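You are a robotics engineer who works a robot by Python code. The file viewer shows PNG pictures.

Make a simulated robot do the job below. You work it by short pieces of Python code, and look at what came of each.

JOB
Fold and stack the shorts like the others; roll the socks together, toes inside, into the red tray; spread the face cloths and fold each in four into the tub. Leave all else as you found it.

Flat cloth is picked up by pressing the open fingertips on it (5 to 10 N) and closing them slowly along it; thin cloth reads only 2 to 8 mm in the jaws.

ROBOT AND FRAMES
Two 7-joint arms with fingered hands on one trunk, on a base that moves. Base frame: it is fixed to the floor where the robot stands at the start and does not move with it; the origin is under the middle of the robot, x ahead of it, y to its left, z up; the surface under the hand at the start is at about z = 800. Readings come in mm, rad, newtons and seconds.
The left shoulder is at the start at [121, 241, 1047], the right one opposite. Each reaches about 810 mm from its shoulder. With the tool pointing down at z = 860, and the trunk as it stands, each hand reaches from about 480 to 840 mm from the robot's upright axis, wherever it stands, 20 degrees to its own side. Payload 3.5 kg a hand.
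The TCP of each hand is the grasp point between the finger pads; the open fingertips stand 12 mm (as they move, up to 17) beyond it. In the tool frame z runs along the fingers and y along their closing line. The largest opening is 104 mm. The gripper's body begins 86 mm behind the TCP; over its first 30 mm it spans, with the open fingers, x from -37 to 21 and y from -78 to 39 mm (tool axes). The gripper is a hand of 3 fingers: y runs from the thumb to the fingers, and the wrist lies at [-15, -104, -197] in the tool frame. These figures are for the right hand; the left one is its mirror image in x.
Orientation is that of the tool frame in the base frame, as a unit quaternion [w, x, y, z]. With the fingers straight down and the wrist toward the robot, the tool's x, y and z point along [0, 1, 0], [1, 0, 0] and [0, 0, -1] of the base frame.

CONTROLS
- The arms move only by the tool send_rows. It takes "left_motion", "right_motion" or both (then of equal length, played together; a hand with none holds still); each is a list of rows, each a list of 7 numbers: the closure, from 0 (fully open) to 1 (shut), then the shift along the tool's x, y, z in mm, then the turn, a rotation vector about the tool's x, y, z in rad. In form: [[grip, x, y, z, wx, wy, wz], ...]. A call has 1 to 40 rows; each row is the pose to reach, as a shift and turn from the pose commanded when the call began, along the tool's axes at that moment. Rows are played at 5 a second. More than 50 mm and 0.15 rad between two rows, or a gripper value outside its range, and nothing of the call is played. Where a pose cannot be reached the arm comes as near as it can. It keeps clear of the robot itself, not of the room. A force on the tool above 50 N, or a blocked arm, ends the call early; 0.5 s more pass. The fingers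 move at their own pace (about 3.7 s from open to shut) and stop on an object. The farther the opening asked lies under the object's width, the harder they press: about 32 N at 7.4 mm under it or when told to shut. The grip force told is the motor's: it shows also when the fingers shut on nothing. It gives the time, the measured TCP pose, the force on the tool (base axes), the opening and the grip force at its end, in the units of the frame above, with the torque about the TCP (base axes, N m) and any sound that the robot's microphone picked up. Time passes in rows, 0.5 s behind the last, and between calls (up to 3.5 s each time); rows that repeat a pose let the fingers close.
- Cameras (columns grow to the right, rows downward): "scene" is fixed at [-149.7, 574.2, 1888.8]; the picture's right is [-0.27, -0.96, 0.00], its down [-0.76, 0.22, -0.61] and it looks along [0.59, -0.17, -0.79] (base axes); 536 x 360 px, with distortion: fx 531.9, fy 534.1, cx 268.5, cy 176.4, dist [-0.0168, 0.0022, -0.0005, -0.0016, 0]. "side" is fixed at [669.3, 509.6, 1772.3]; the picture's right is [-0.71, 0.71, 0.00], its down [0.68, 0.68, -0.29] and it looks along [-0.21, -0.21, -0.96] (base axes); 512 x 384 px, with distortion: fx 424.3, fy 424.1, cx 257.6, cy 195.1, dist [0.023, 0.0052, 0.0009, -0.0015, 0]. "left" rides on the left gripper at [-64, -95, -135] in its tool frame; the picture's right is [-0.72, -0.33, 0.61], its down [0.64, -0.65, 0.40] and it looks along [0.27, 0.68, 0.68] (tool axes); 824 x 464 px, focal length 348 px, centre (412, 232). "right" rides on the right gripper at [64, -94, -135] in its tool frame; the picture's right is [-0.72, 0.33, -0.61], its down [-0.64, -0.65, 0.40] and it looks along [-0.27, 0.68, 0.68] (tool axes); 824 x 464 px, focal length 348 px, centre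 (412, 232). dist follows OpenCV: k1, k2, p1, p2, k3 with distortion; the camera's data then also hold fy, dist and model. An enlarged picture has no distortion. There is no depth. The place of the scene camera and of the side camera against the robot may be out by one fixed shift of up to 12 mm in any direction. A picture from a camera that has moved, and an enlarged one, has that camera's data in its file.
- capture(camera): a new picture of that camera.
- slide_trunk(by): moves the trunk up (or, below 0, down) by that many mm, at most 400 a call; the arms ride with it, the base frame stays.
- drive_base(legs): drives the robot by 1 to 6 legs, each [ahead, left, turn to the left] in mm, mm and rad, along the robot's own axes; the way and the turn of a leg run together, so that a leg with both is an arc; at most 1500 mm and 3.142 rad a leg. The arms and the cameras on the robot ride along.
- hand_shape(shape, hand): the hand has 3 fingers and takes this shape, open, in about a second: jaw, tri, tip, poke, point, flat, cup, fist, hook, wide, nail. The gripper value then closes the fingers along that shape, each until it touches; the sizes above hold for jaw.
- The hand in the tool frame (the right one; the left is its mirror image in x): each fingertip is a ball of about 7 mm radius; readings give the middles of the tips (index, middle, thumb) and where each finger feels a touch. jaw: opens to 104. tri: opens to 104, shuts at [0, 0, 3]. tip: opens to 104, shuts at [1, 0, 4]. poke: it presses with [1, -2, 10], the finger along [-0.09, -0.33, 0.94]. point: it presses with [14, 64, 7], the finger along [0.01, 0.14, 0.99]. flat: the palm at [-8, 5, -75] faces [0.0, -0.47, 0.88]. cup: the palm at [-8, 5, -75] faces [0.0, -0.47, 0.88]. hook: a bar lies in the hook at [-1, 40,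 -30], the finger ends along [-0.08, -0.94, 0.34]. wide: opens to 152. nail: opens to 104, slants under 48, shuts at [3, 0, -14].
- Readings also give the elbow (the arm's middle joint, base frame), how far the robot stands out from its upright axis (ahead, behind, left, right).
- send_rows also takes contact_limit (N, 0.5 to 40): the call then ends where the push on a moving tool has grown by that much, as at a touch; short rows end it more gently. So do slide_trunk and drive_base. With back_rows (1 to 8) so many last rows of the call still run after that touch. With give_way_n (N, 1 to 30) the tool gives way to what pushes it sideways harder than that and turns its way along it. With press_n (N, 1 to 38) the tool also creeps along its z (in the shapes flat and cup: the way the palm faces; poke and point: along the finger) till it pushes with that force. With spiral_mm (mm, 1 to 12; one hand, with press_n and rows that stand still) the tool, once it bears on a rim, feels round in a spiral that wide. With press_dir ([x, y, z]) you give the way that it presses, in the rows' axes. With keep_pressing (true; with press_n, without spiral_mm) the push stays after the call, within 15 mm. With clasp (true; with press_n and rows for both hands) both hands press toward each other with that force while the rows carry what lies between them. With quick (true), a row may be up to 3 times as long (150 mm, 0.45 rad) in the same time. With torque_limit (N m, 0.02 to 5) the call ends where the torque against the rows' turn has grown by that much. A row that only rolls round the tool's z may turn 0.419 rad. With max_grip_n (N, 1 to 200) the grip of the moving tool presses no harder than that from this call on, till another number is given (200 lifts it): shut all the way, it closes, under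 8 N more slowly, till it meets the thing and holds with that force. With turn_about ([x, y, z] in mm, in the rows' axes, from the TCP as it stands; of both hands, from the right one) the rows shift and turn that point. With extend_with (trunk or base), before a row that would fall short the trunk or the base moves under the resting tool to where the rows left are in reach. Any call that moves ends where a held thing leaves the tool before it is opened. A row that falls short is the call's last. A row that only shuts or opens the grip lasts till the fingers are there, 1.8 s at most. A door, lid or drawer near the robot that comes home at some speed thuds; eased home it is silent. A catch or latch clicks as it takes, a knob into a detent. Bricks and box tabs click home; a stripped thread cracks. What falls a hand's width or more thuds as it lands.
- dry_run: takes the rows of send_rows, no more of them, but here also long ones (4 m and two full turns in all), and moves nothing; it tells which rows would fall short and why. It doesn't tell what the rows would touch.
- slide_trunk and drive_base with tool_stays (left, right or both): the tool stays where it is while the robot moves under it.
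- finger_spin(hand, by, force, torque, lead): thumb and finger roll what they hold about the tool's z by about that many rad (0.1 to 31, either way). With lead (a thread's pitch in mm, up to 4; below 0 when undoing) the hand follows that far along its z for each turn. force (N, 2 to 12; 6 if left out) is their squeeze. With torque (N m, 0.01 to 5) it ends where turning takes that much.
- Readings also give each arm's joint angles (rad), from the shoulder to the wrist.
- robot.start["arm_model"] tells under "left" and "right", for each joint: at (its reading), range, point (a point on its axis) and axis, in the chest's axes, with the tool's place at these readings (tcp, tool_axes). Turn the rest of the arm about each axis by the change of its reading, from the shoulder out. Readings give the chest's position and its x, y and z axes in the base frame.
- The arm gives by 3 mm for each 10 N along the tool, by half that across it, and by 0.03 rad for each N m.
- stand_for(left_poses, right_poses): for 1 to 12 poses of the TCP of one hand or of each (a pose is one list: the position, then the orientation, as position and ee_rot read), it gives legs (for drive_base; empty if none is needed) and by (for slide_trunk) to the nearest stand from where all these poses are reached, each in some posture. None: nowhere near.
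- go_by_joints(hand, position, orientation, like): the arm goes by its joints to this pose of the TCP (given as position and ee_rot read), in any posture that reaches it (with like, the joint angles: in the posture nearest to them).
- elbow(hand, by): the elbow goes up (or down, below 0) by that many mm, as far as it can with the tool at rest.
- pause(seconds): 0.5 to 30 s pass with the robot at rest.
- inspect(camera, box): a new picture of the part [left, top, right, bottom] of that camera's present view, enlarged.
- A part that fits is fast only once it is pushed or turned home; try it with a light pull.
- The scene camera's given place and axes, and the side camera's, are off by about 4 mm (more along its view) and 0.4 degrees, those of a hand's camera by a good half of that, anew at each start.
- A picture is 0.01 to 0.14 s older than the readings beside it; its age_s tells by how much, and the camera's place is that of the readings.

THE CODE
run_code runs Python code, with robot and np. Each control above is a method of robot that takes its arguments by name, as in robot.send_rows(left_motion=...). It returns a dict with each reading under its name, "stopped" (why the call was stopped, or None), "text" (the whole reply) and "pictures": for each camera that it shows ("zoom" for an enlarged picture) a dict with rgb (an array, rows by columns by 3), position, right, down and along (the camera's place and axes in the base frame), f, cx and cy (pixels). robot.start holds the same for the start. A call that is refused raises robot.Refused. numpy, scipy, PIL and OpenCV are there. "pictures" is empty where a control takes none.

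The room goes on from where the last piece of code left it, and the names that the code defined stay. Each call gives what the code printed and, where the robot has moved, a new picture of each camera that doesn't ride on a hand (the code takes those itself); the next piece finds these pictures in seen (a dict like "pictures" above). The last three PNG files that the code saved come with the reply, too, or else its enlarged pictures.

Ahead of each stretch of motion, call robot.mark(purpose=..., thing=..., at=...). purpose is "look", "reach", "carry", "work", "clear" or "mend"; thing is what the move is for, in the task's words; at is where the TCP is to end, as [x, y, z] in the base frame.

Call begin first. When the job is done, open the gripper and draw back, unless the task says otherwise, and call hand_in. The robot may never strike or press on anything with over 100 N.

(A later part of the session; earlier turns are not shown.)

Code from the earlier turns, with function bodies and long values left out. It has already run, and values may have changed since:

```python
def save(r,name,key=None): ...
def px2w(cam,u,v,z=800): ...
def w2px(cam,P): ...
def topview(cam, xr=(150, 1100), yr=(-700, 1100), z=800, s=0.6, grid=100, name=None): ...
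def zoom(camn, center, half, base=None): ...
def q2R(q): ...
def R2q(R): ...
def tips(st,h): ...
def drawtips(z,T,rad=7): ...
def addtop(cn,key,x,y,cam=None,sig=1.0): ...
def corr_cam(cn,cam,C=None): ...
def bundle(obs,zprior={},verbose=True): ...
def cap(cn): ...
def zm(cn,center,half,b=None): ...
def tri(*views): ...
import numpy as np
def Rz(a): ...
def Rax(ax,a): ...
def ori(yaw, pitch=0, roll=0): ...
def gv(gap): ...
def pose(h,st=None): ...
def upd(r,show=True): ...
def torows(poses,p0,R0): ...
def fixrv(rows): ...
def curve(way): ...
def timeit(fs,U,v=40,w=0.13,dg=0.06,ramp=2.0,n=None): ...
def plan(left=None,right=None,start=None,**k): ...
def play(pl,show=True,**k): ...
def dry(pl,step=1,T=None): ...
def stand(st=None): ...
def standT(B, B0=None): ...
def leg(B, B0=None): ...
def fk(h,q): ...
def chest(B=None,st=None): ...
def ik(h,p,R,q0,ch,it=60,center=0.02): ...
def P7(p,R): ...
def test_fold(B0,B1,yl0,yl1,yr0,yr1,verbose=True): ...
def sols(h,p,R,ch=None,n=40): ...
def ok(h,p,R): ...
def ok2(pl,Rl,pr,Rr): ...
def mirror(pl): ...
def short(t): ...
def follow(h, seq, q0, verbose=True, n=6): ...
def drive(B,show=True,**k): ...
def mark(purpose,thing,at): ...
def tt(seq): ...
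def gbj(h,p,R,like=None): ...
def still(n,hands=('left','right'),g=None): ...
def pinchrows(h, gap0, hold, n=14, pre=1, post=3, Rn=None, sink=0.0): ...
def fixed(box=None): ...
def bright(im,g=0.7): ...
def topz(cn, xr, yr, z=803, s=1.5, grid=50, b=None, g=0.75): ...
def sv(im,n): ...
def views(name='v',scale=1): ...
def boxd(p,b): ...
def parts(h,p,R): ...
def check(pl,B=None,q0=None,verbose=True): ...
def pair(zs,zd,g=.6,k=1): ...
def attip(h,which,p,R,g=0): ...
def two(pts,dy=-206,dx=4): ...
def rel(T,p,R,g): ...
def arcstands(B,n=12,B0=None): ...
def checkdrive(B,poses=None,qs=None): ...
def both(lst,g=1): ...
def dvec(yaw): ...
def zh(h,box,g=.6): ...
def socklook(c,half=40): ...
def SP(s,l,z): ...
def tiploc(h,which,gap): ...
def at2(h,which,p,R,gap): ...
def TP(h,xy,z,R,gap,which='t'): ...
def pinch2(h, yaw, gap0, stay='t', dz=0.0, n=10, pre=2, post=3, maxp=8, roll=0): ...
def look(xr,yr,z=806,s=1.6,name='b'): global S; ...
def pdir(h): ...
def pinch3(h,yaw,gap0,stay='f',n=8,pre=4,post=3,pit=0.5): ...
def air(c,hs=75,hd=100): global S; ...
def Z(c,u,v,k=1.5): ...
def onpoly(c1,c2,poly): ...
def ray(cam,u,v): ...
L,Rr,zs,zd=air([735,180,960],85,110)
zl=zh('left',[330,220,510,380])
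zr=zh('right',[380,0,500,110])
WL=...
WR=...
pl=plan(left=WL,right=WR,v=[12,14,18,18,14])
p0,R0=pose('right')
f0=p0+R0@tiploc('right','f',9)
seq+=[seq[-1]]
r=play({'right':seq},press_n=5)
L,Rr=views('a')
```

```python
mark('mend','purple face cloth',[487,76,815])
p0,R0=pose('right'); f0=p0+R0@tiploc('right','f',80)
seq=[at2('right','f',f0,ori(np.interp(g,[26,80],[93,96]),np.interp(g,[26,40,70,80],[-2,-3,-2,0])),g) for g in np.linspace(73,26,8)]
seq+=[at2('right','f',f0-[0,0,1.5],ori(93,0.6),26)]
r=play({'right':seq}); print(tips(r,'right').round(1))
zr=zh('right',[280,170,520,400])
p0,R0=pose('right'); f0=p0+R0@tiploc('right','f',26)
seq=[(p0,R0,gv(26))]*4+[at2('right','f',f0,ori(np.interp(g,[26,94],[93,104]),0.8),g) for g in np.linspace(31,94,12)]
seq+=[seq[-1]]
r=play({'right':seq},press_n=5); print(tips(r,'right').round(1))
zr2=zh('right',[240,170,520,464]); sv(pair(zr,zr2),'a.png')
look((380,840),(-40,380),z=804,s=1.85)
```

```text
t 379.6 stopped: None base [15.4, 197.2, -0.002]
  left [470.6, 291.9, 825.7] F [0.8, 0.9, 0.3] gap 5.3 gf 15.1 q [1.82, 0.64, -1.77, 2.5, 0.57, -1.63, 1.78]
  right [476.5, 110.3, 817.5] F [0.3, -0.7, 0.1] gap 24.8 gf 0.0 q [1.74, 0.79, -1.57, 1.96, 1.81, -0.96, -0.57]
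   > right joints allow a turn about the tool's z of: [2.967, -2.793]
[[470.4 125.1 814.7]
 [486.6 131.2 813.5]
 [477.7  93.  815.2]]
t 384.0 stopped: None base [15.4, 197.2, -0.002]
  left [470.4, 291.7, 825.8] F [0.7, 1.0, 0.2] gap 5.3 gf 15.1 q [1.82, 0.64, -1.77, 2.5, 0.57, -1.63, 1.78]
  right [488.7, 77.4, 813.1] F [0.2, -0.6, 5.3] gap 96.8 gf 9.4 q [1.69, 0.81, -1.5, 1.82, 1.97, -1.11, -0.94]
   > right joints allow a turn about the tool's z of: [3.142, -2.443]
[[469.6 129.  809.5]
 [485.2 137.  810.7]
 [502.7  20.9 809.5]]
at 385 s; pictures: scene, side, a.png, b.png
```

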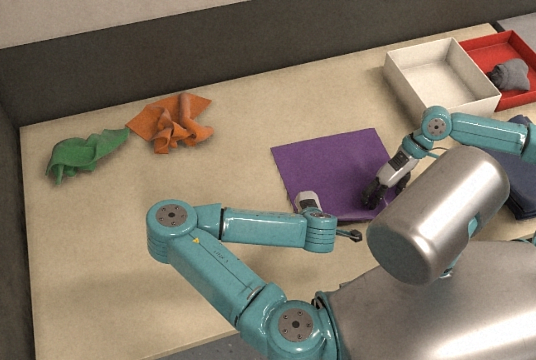

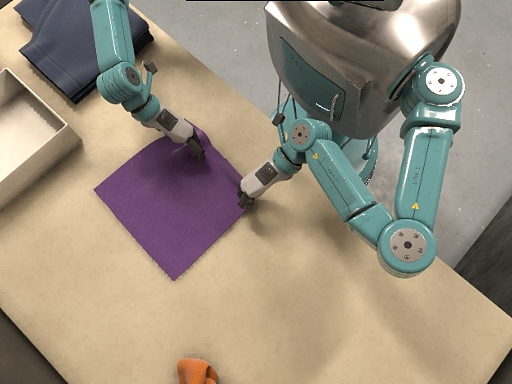

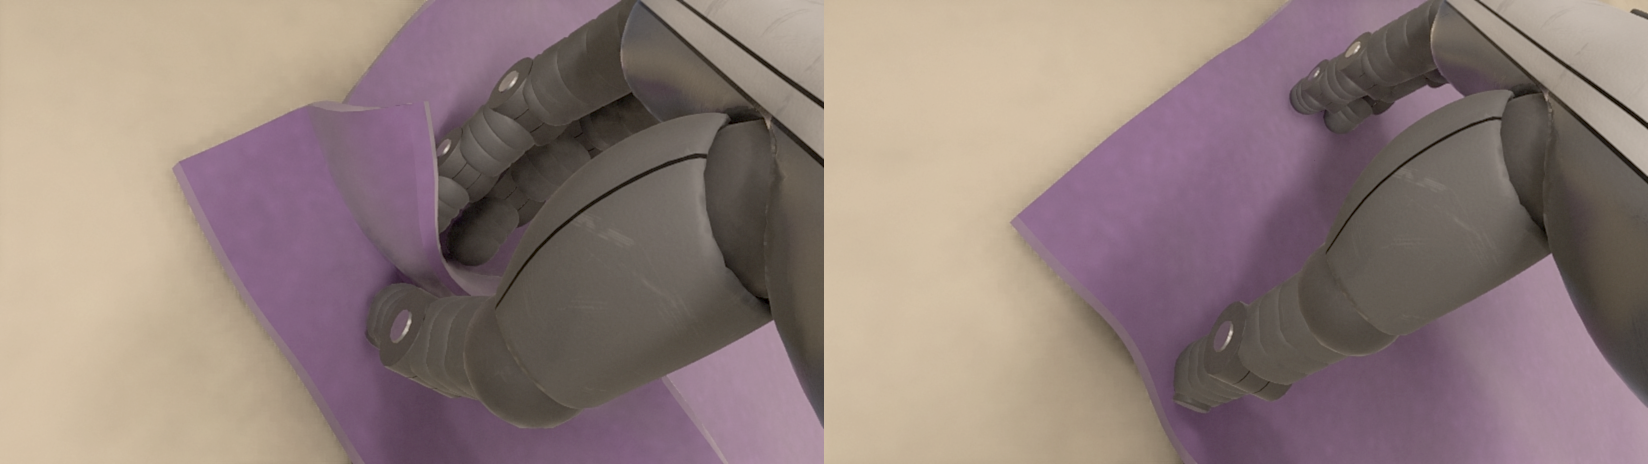

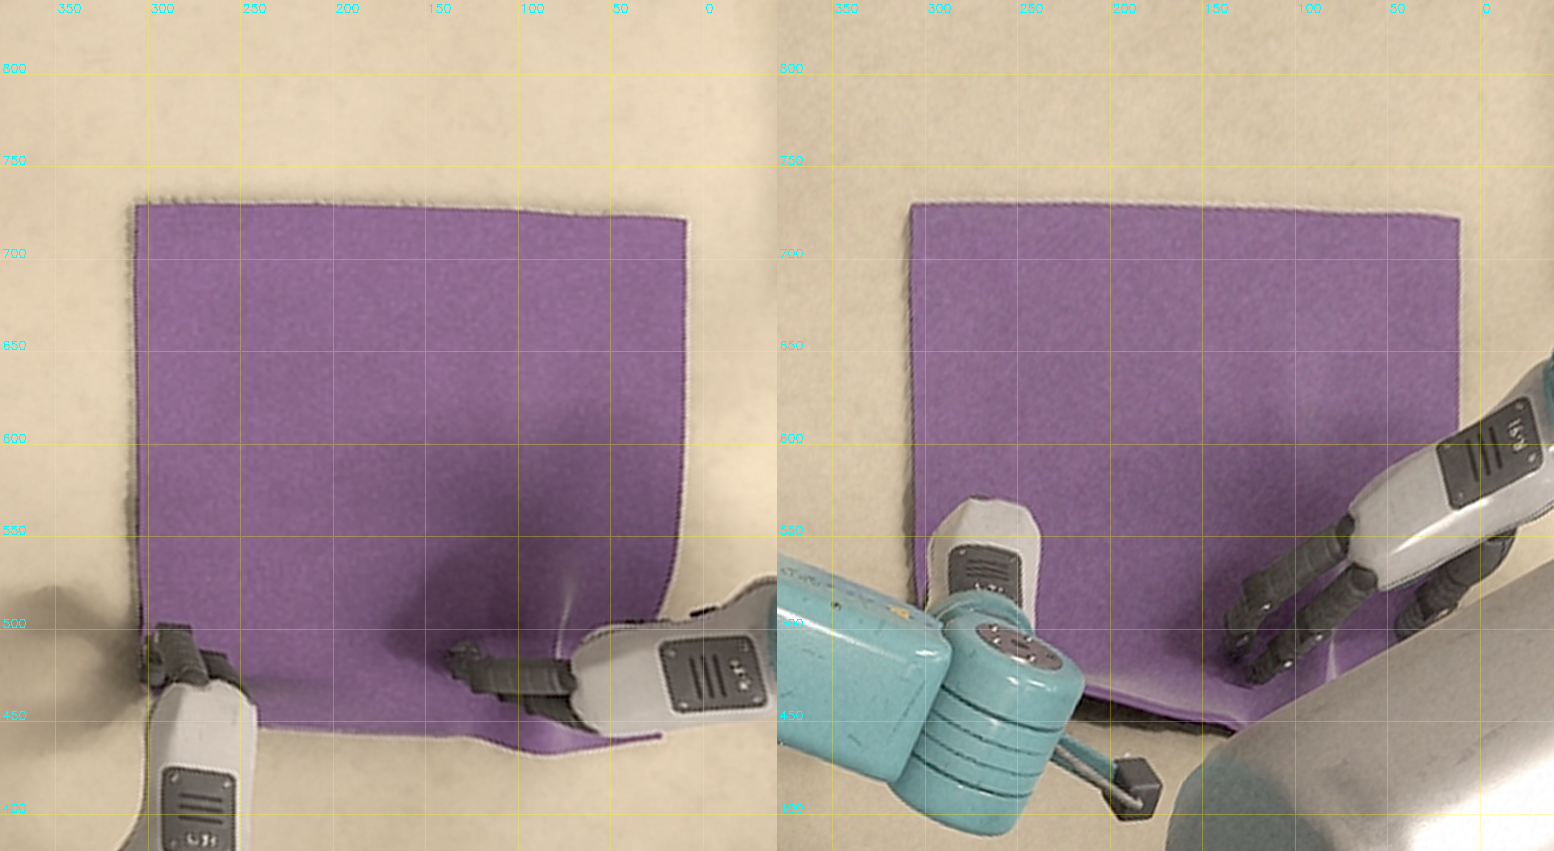

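```python
mark('clear','purple face cloth',[490,290,860])
pl_,Rl_=pose('left'); fl=pl_+Rl_@tiploc('left','f',5)
pr_,Rr_=pose('right')
seqL=[at2('left','f',fl+[0,0,z],ori(-6,7),g) for g,z in[(14,0),(22,0),(30,1),(38,5),(44,14),(50,28)]]
seqR=[(pr_+[0,0,z],Rr_,gv(94)) for z in(3,8,14,22,30,38)]
pl=plan(left=[((578,281,862),ori(0,0.5),gv(56))],right=[((540,50,862),ori(48,0.5),gv(72)),((576,38,862),ori(0,0.5),gv(56))],start={'left':seqL[-1],'right':seqR[-1]},v=30)
check({'left':seqL+pl['left'],'right':seqR+pl['right']})
r=play({'left':seqL+pl['left'],'right':seqR+pl['right']})
L,Rr=views('a'); look((380,800),(-40,380),z=803,s=1.85)
```

```text
left clearance (80, 'palm', 'table', 0) joint margin (np.float64(0.03), 4, 0) ikerr 14 q_end [ 1.83  0.54 -1.52  1.97  0.92 -1.52  1.44]
right clearance (73, 'palm', 'table', 0) joint margin (np.float64(0.42), 4, 16) ikerr 0 q_end [ 1.93  0.78 -1.63  2.07  0.97 -1.37  1.36]
t 385.8 stopped: stopped in row 5 (right hand): the held thing left the tool; the commanded pose is now the measured one base [15.4, 197.2, -0.002]
  left [456.0, 292.6, 829.1] F [0.4, 0.6, -1.0] gap 27.4 gf 0.0 q [1.83, 0.62, -1.73, 2.51, 0.68, -1.67, 1.79]
  right [488.7, 77.3, 834.2] F [0.2, -0.6, -0.7] gap 95.7 gf 0.1 q [1.73, 0.81, -1.48, 1.83, 1.99, -1.15, -0.91]
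   > left hand out of reach, approached as far as the arm can: row 5 (row 5: joint 4 at its end (1 is at the shoulder); short by 11.0 mm and 0.0 rad)
   > left joints allow a turn about the tool's z of: [0.0, -1.047]
   > right joints allow a turn about the tool's z of: [3.316, -2.443]
   > stopped in row 5 (right hand): the held thing left the tool; the commanded pose is now the measured one
at 386 s; pictures: scene, side, a.png, b.png
```

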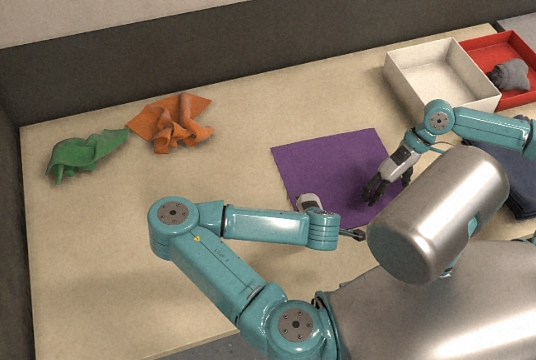

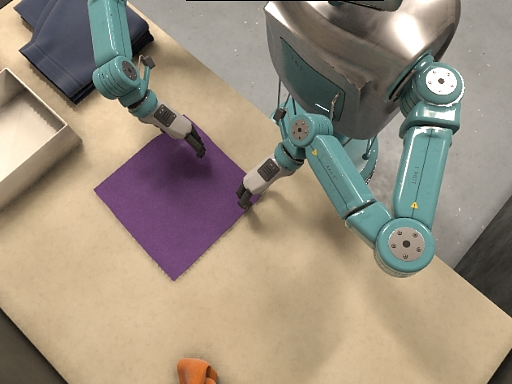

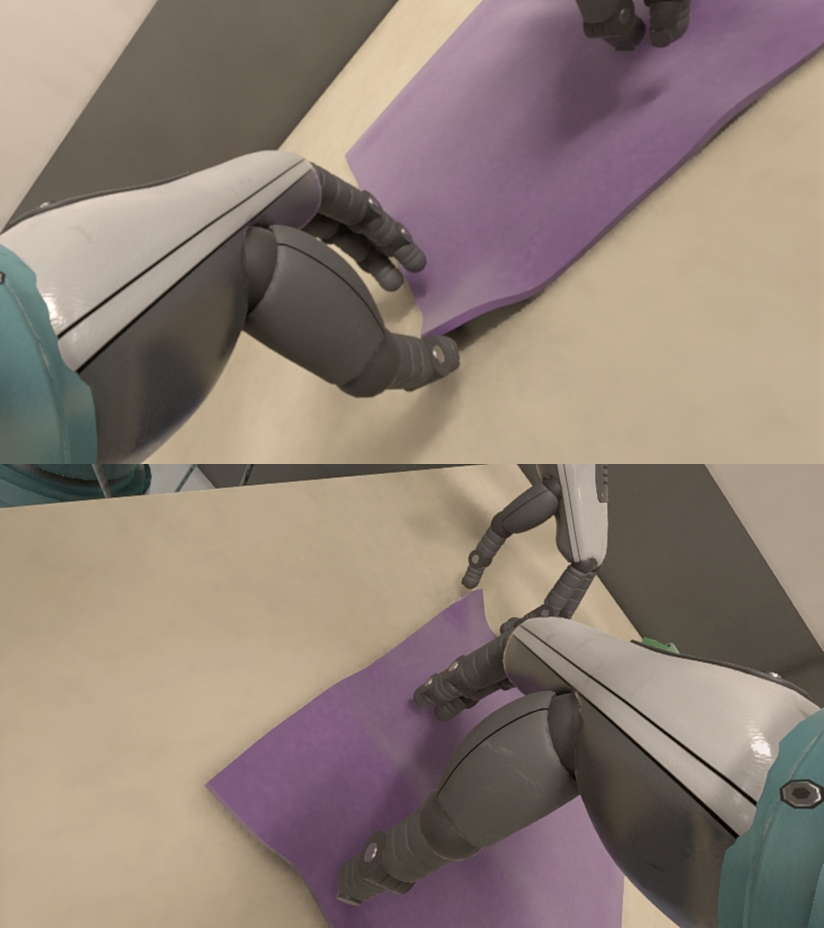

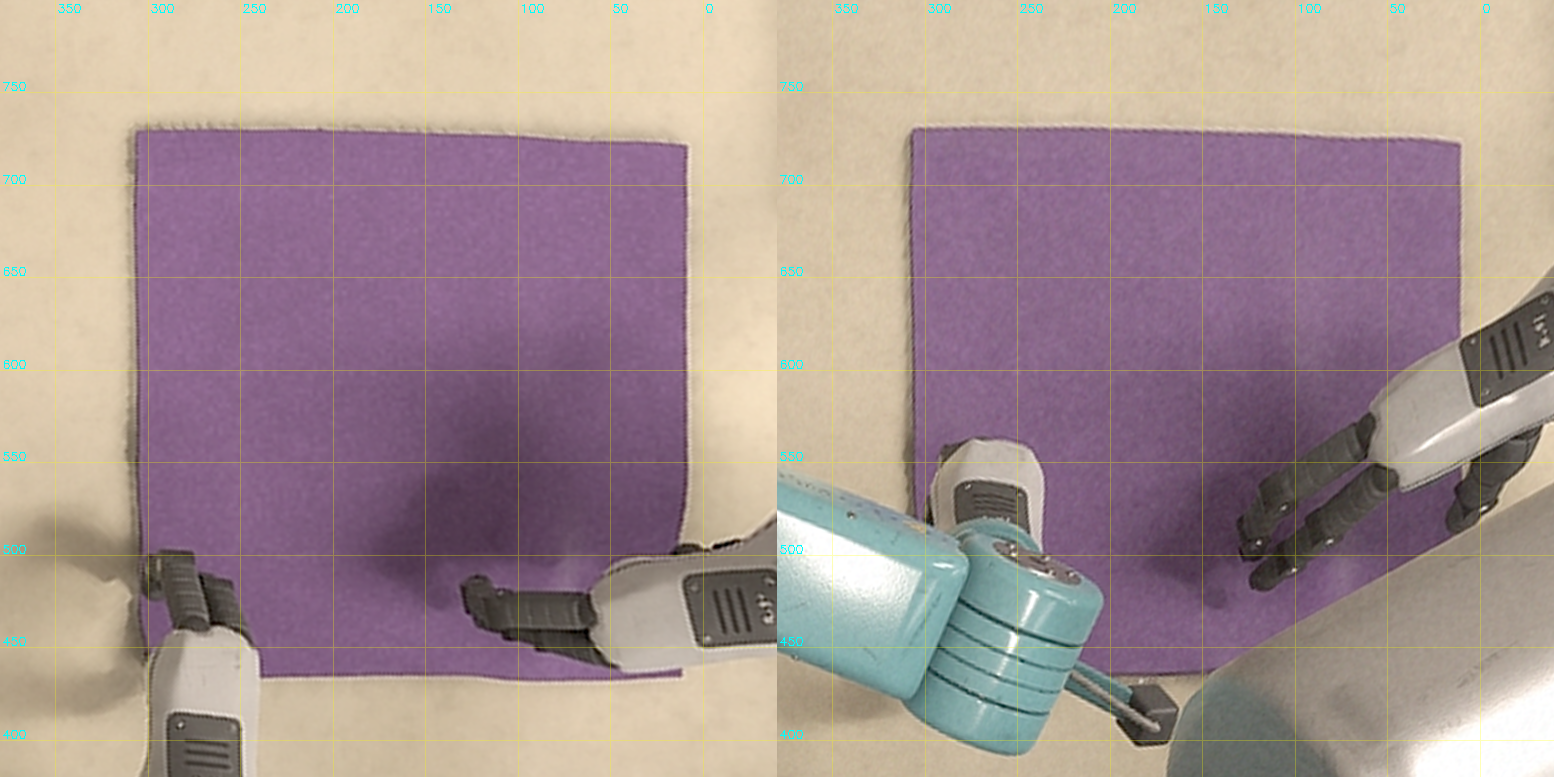

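```python
mark('reach','purple face cloth',[581,279,816])
pl=plan(left=[((480,290,856),ori(-4,4),gv(45)),((565,280,850),ori(-1,0.5),gv(56)),((581.5,279,821),ori(-1,0.5),gv(56))],
        right=[((520,62,858),ori(62,0.5),gv(76)),((568,40,850),ori(10,0.5),gv(58)),((578.5,37,821),ori(-1,0.5),gv(56))],v=[28,28,14])
check(pl)
r=play(pl); print(tips(r,'left').round(1),tips(r,'right').round(1))
L,Rr=views('a'); look((380,800),(-40,380),z=803,s=1.85)
```

```text
left clearance (78, 'palm', 'table', 17) joint margin (np.float64(0.03), 4, 0) ikerr 6 q_end [ 1.81  0.54 -1.64  1.95  0.85 -1.41  1.48]
right clearance (78, 'palm', 'table', 17) joint margin (np.float64(0.41), 4, 10) ikerr 0 q_end [ 1.82  0.77 -1.65  2.05  0.86 -1.34  1.4 ]
t 390.1 stopped: None base [15.4, 197.2, -0.002]
  left [581.8, 278.9, 820.9] F [0.4, 0.8, 0.3] gap 54.5 gf 0.1 q [1.82, 0.53, -1.66, 1.95, 0.86, -1.4, 1.49]
  right [578.7, 36.6, 820.6] F [0.4, -0.3, 0.0] gap 56.8 gf 0.0 q [1.8, 0.77, -1.64, 2.05, 0.85, -1.35, 1.4]
   > left joints allow a turn about the tool's z of: [3.142, -2.094]
   > right joints allow a turn about the tool's z of: [2.269, -3.665]
[[616.8 272.7 816.4]
 [617.6 289.2 817.2]
 [545.1 279.9 817.9]] [[613.8  42.4 817.1]
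 [613.2  25.9 816.3]
 [542.3  37.3 817.1]]
at 390 s; pictures: scene, side, a.png, b.png
```

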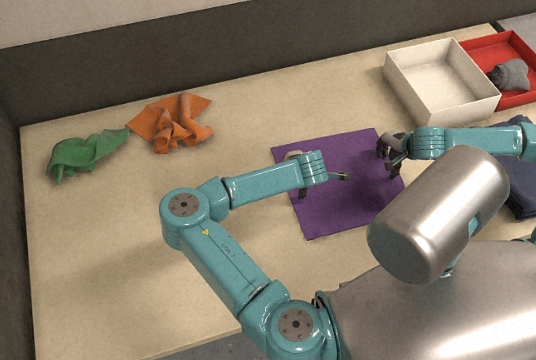

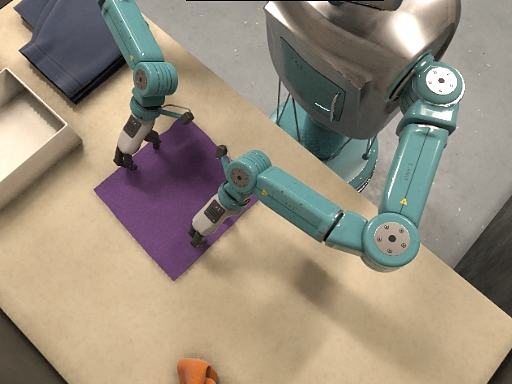

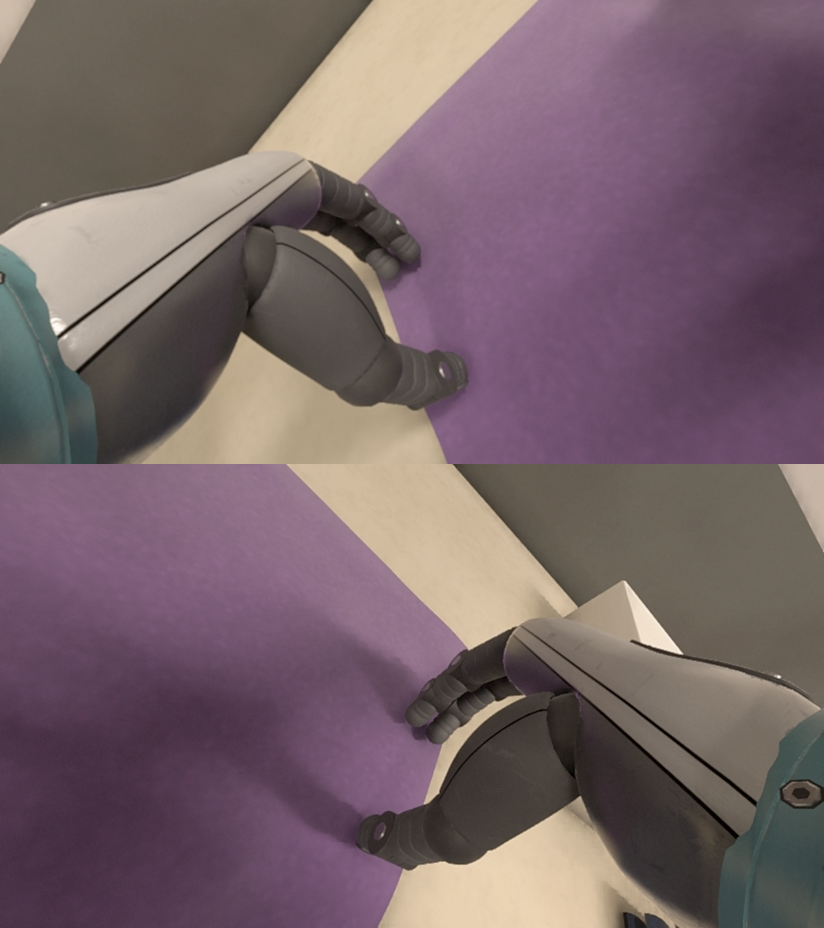

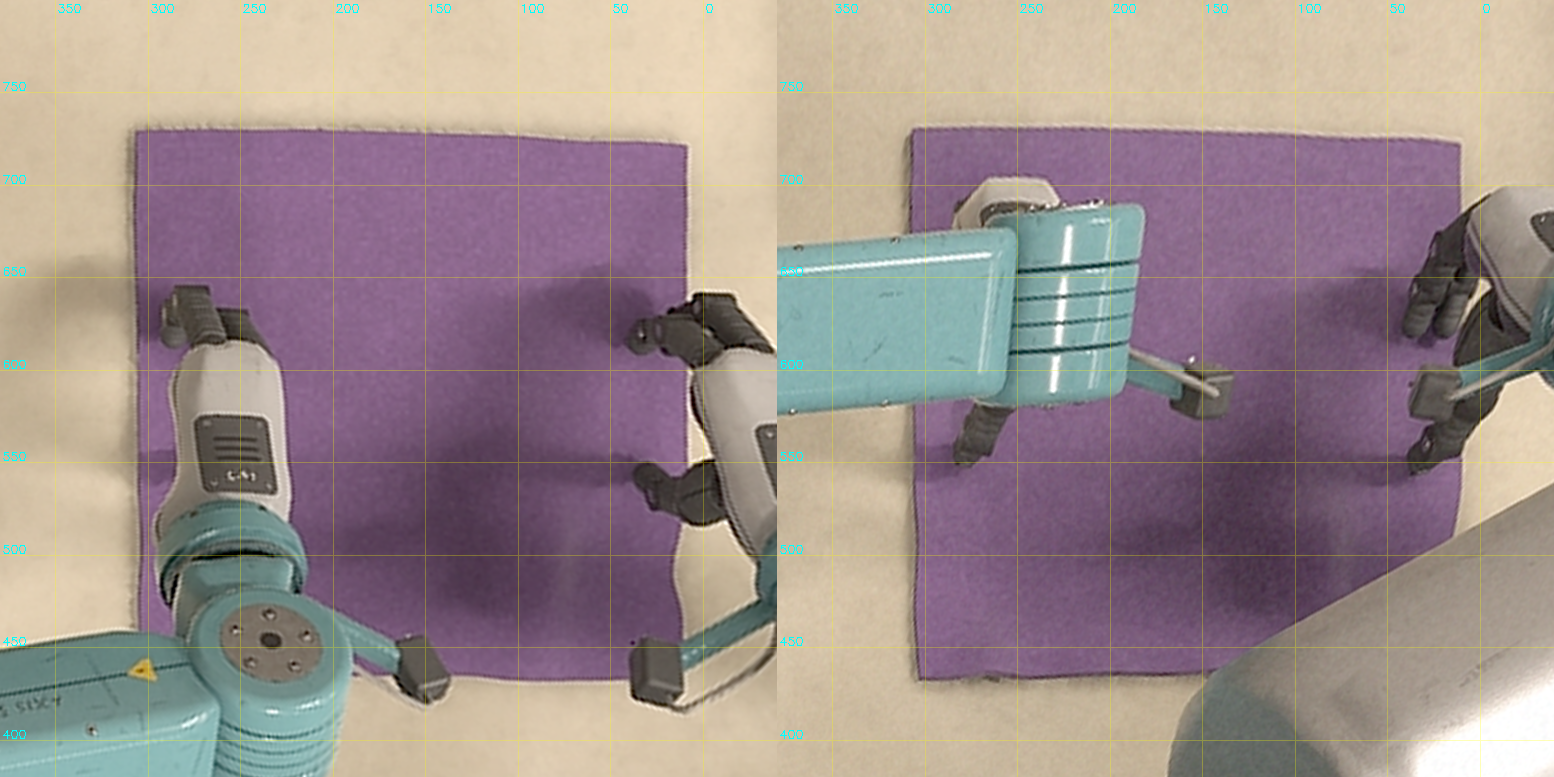

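```python
r=play({h:pinch3(h,-1,56,'c',n=12,pre=5,post=3) for h in('left','right')},press_n=7,max_grip_n=18)
print(r['left_fingertips'],r['right_fingertips'])
zl=zh('left',[304,170,584,400]); zr=zh('right',[240,170,520,400]); sv(pair(zl,zr),'c.png')
if min(r['left_finger_gap'],r['right_finger_gap'])>4:
    mark('work','purple face cloth',[690,279,975])
    pL,_=pose('left'); pR,_=pose('right')
    pl=plan(left=[((584,278.5,850),ori(-1,2),1),((615,278,925),ori(-1,12),1),((685,278,972),ori(-1,24),1)],
            right=[((581,37.5,850),ori(-1,2),1),((612,38,925),ori(-1,12),1),((682,38,972),ori(-1,24),1)],v=[12,18,18])
    r=play(pl); print(r['left_fingertips'],r['right_fingertips'])
    L,Rr,zs,zd=air([680,160,900],85,110)
```

```text
t 397.6 stopped: None base [15.4, 197.2, -0.002]
  left [582.1, 278.7, 813.9] F [0.0, 1.1, 7.0] gap 11.5 gf 17.9 q [1.8, 0.53, -1.66, 1.94, 0.84, -1.39, 1.48]
  right [579.4, 37.5, 813.2] F [1.0, -1.3, 7.8] gap 11.5 gf 18.1 q [1.78, 0.77, -1.64, 2.05, 0.82, -1.34, 1.4]
   > left joints allow a turn about the tool's z of: [3.142, -2.094]
   > right joints allow a turn about the tool's z of: [1.92, -3.665]
[[-6.9, 9.5, 3.0], [11.3, 12.1, 2.6], [-2.0, -7.6, 0.8]] [[6.6, 11.9, 2.6], [-10.8, 11.9, 3.4], [2.0, -7.3, 0.8]]
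t 400.9 stopped: None base [15.4, 197.2, -0.002]
  left [684.9, 277.5, 967.8] F [-0.9, 0.9, -1.3] gap 8.3 gf 18.3 q [2.0, 0.5, -1.57, 1.79, 0.67, -1.34, 1.4]
  right [682.7, 39.1, 966.7] F [0.3, 0.8, -1.5] gap 9.4 gf 18.2 q [1.95, 0.71, -1.52, 1.88, 0.67, -1.3, 1.3]
   > left joints allow a turn about the tool's z of: [2.443, -2.094]
   > right joints allow a turn about the tool's z of: [2.618, -2.618]
[[-5.6, 10.7, 4.2], [11.7, 12.6, 4.1], [-2.1, -6.8, 1.0]] [[5.4, 12.8, 4.0], [-9.7, 12.9, 3.4], [1.6, -5.7, 0.9]]
at 403 s; pictures: scene, side, c.png, a.png, b.png
```

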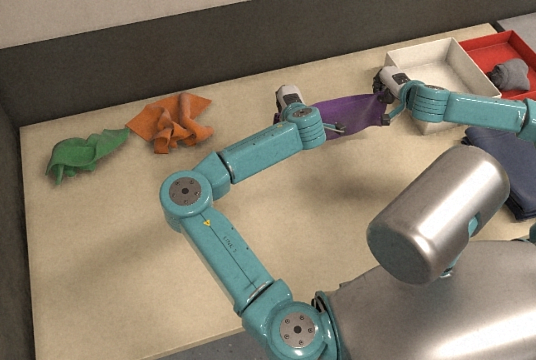

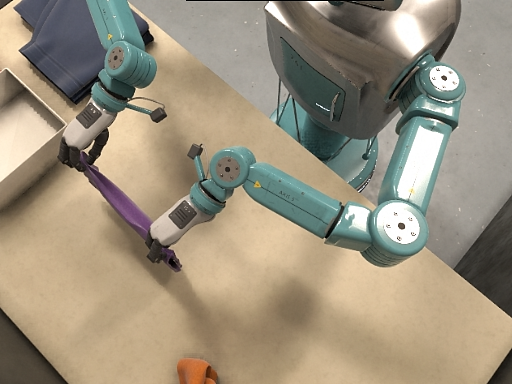

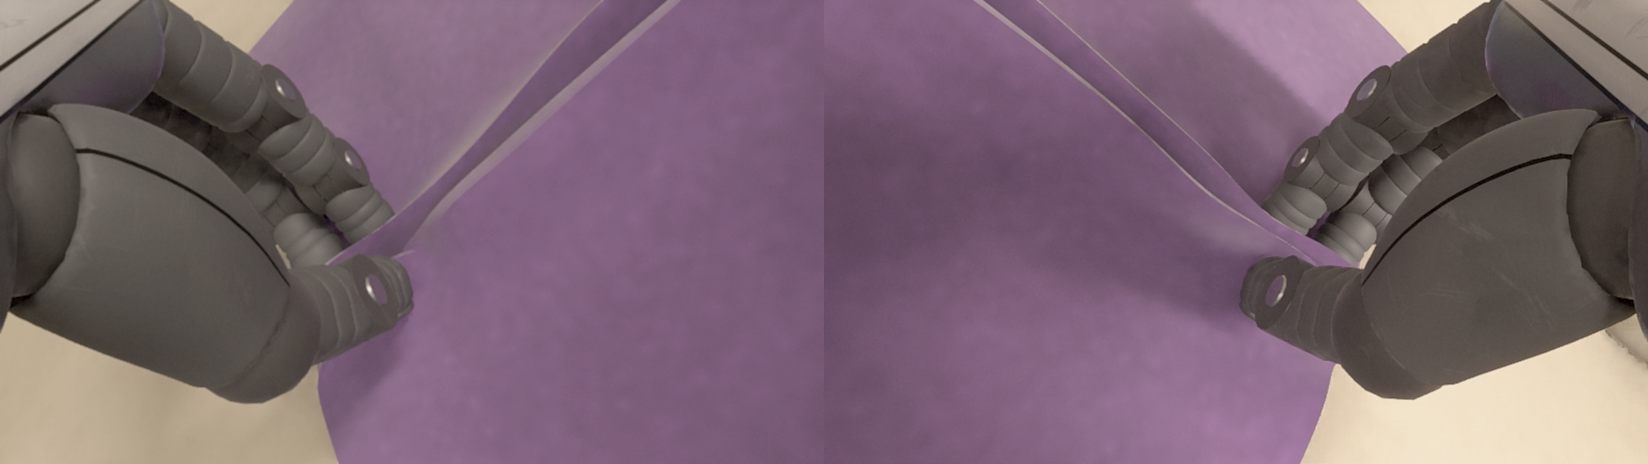

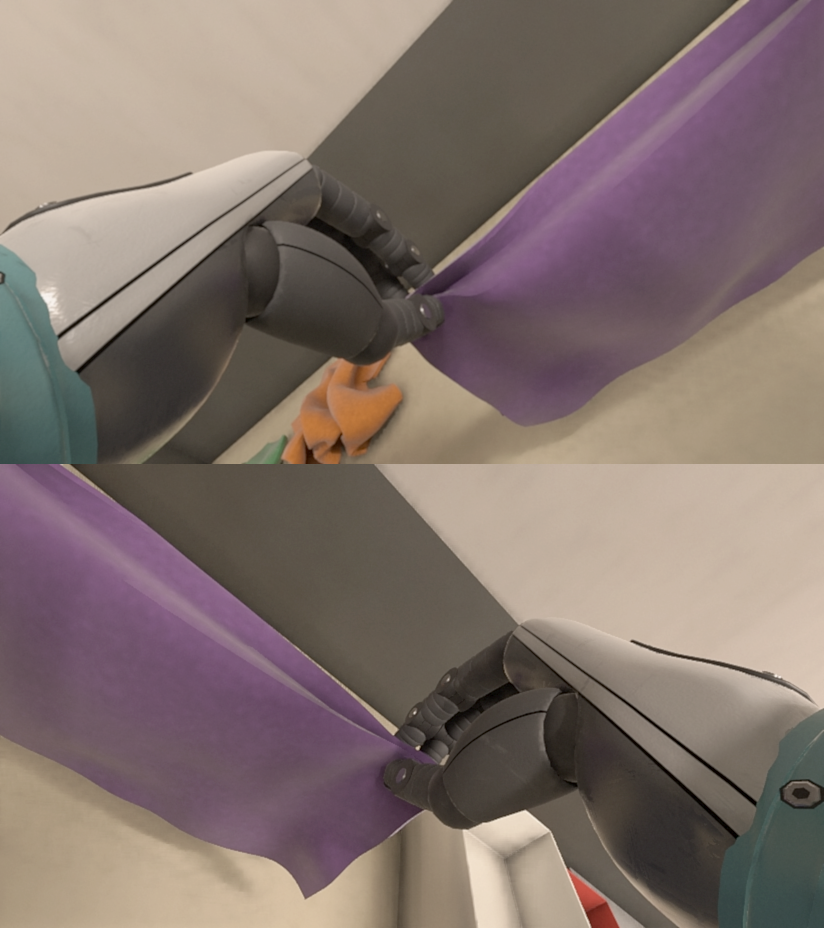

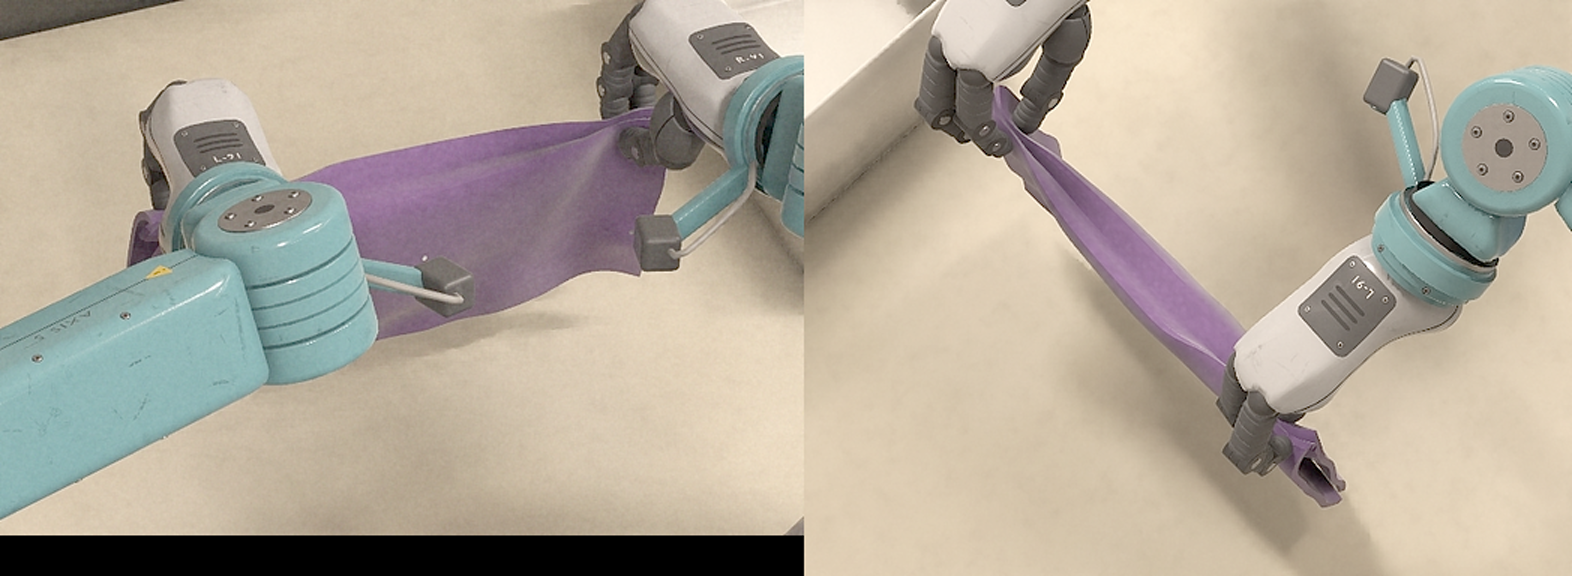

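```python
Pc,e=tri((Rr,305,433),Z(zs,640,275)); print(Pc,e)
print(tri((L,527,426),Z(zd,1342,487)))
zl=zh('left',[380,200,640,440]); zr=zh('right',[250,230,490,440]); sv(pair(zl,zr),'a.png')
```

```text
[664.4  23.9 871.7] [1.0, 1.0]
(array([694.5, 301.9, 837.1]), [0.2, 0.2])
at 404 s; pictures: a.png
```

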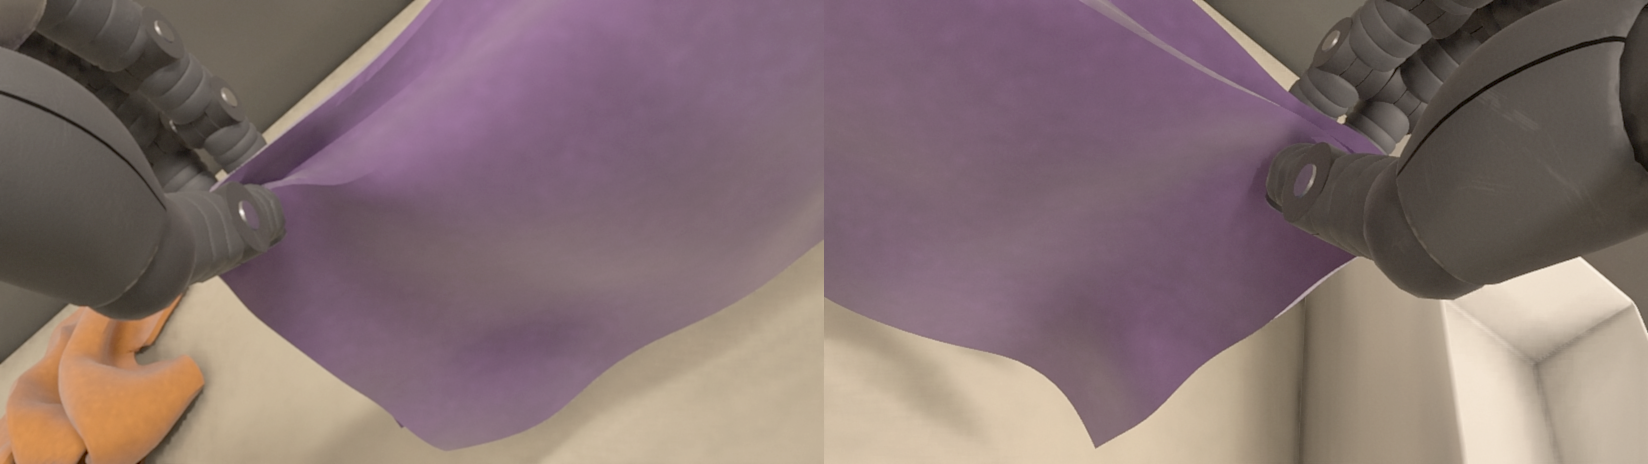

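```python
mark('work','purple face cloth',[540,278,824])
W=[(682,933,26),(636,912,32),(588,868,38),(540,825,42)]
pl=plan(left=[((x+1.5,278,z),ori(-1,p),1) for x,z,p in W],right=[((x-1.5,38,z),ori(-1,p),1) for x,z,p in W],v=[12,12,14,12])
check(pl)
r=play(pl)
L,Rr=views('a'); look((460,760),(-40,380),z=806,s=1.85)
```

```text
left clearance (34, 'cam', 'table', 19) joint margin (np.float64(0.17), 6, 19) ikerr 0 q_end [ 1.62  0.5  -1.98  2.31 -0.24 -1.84  1.86]
right clearance (34, 'cam', 'table', 19) joint margin (np.float64(0.09), 4, 18) ikerr 0 q_end [ 1.48  0.82 -1.87  2.42 -0.39 -1.67  1.76]
t 408.3 stopped: None base [15.4, 197.2, -0.002]
  left [541.7, 278.9, 824.6] F [-0.4, 0.7, -1.3] gap 7.6 gf 17.5 q [1.62, 0.5, -1.97, 2.32, -0.23, -1.84, 1.86]
  right [537.5, 37.6, 825.5] F [1.8, 1.2, -2.0] gap 9.7 gf 17.9 q [1.51, 0.82, -1.89, 2.43, -0.38, -1.68, 1.77]
   > left joints allow a turn about the tool's z of: [1.745, -1.396]
   > right joints allow a turn about the tool's z of: [1.571, -1.571]
at 408 s; pictures: scene, side, a.png, b.png
```

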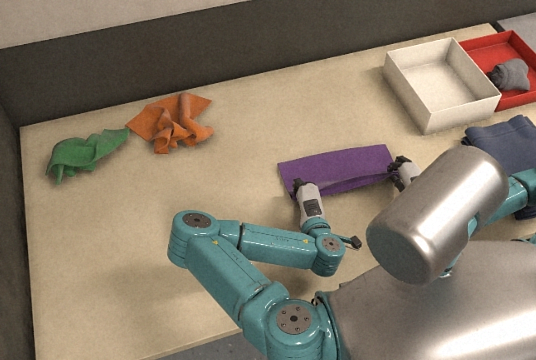

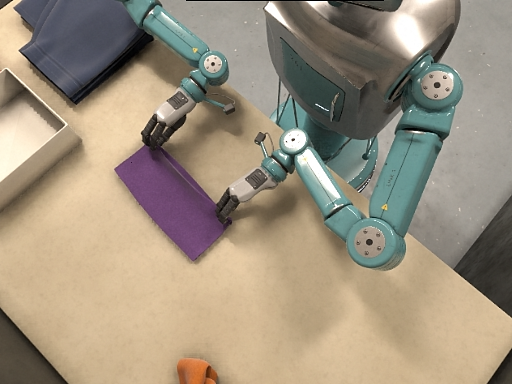

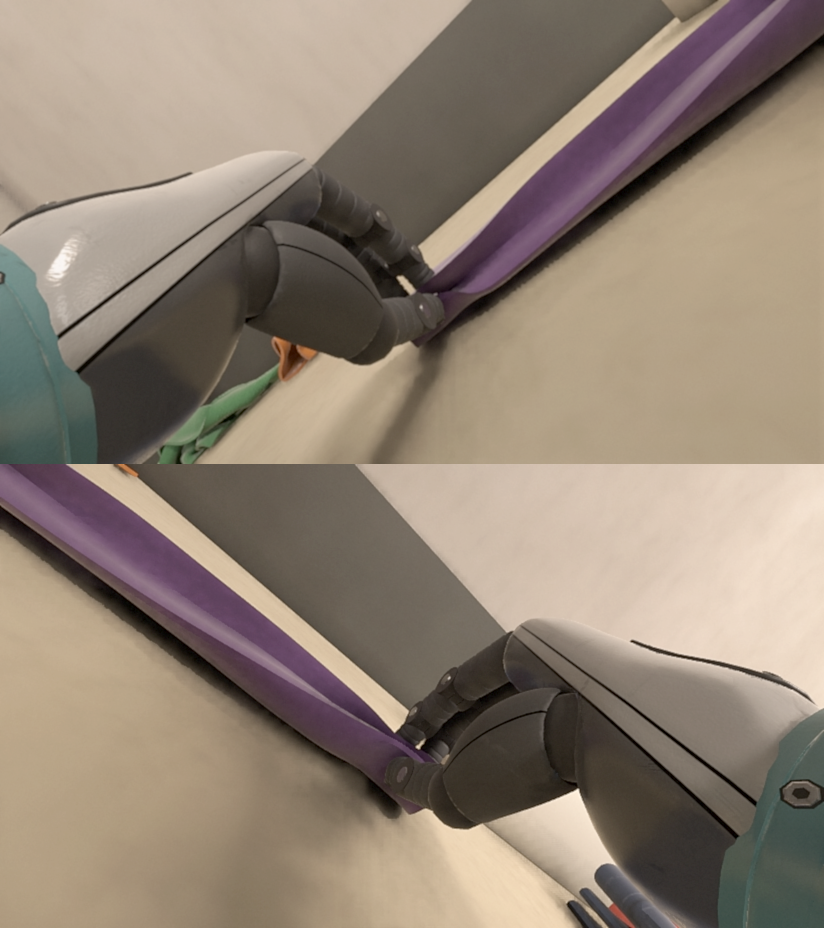

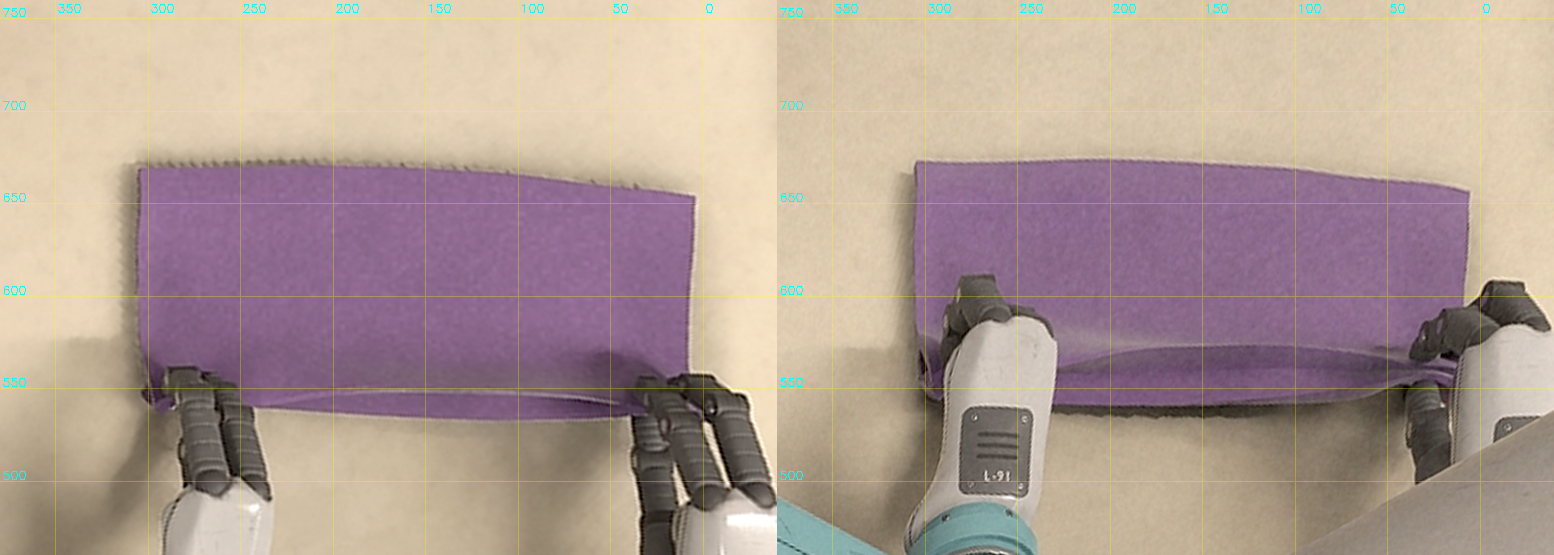

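```python
mark('clear','purple face cloth',[530,278,870])
def release(h,yaw,pit,g0=9):
    p,R=pose(h); t=p+R@tiploc(h,'t',g0); d=dvec(yaw)
    return [at2(h,'t',t-d*b+[0,0,z],ori(yaw,pt),g) for g,b,z,pt in[(16,0,0,pit),(24,0,0,pit),(32,3,-1,pit-2),(38,12,0,pit-7),(42,22,3,pit-14),(46,28,14,pit-21),(50,28,30,pit-28)]]
sL=release('left',-1,42); sR=release('right',-1,42)
pl=plan(left=[((540,360,900),ori(-5,6),gv(50)),((560,440,930),ori(-5,4),gv(50))],right=[((565,80,880),ori(40,5),gv(66)),((600,140,880),ori(86,0.5),gv(76))],start={'left':sL[-1],'right':sR[-1]},v=30)
check({'left':sL+pl['left'],'right':sR+pl['right']})
r=play({'left':sL+pl['left'],'right':sR+pl['right']})
L,Rr=views('a'); look((460,760),(-40,380),z=807,s=1.85)
```

```text
left clearance (36, 'cam', 'table', 0) joint margin (np.float64(0.16), 4, 4) ikerr 0 q_end [ 1.93  1.11 -1.41  2.18  1.13 -1.35  1.02]
right clearance (37, 'cam', 'table', 0) joint margin (np.float64(0.04), 4, 4) ikerr 0 q_end [ 1.84  0.5  -1.46  1.38  1.94 -1.14 -0.69]
t 412.9 stopped: None base [15.4, 197.2, -0.002]
  left [558.7, 440.5, 929.4] F [0.0, 0.7, -0.3] gap 48.8 gf 0.0 q [1.91, 1.12, -1.39, 2.19, 1.12, -1.34, 1.02]
  right [600.6, 140.8, 880.1] F [-0.2, -0.1, -0.2] gap 75.9 gf 0.1 q [1.83, 0.49, -1.44, 1.38, 1.92, -1.15, -0.68]
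   > left joints allow a turn about the tool's z of: [3.665, -2.443]
   > right joints allow a turn about the tool's z of: [3.491, -1.047]
at 413 s; pictures: scene, side, a.png, b.png
```

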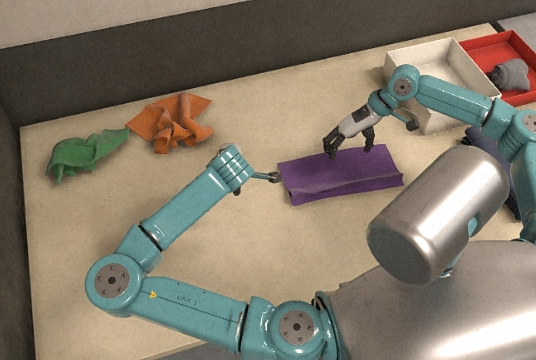

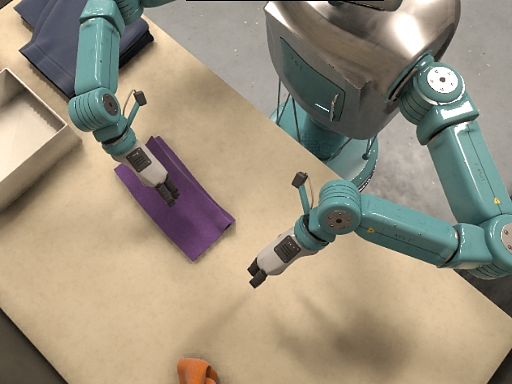

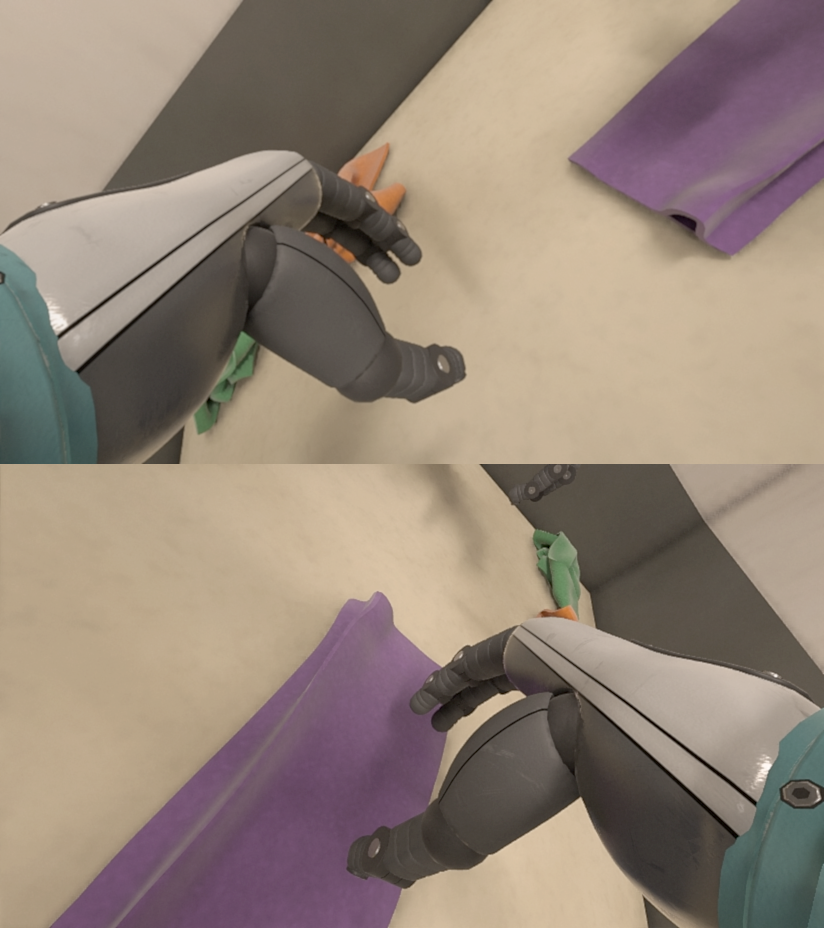

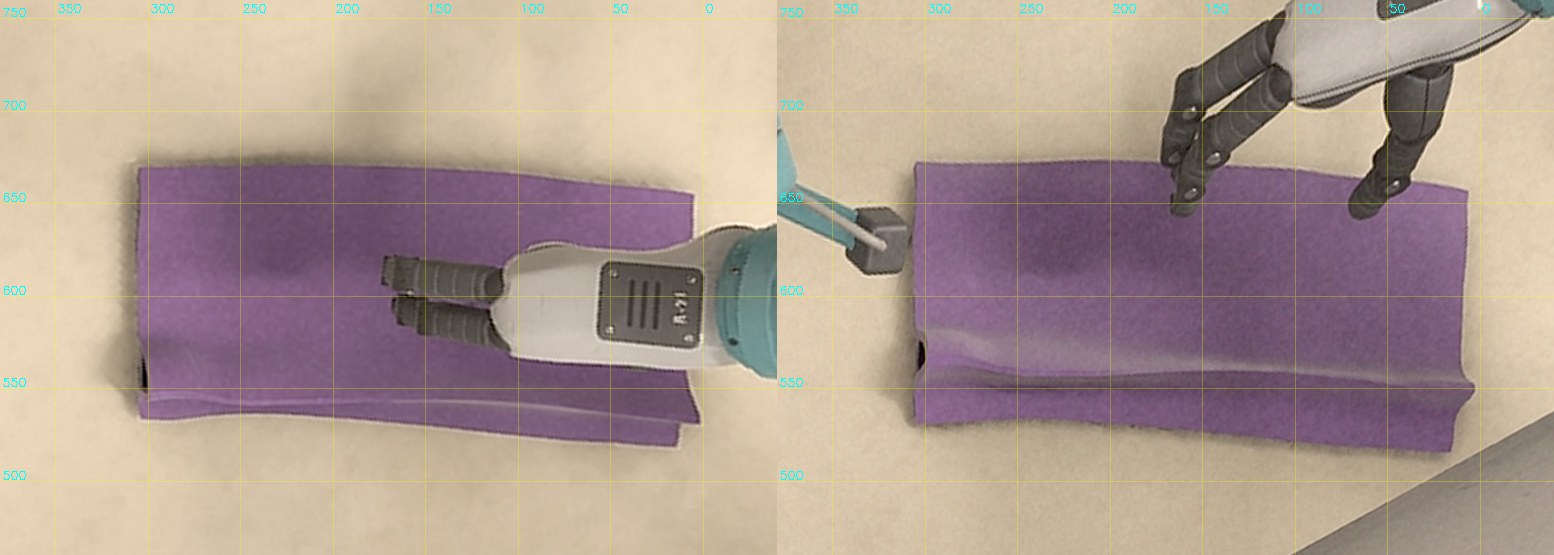

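```python
zl=zh('left',[555,135,755,275]); zr=zh('right',[290,110,430,200]); sv(pair(zl,zr,g=.6),'a.png')
zs=zm('scene',[600,300,806],30); zd=zm('side',[600,300,806],36); sv(pair(zs,zd,k=1.5),'b.png')
```

```text
at 413 s; pictures: a.png, b.png
```

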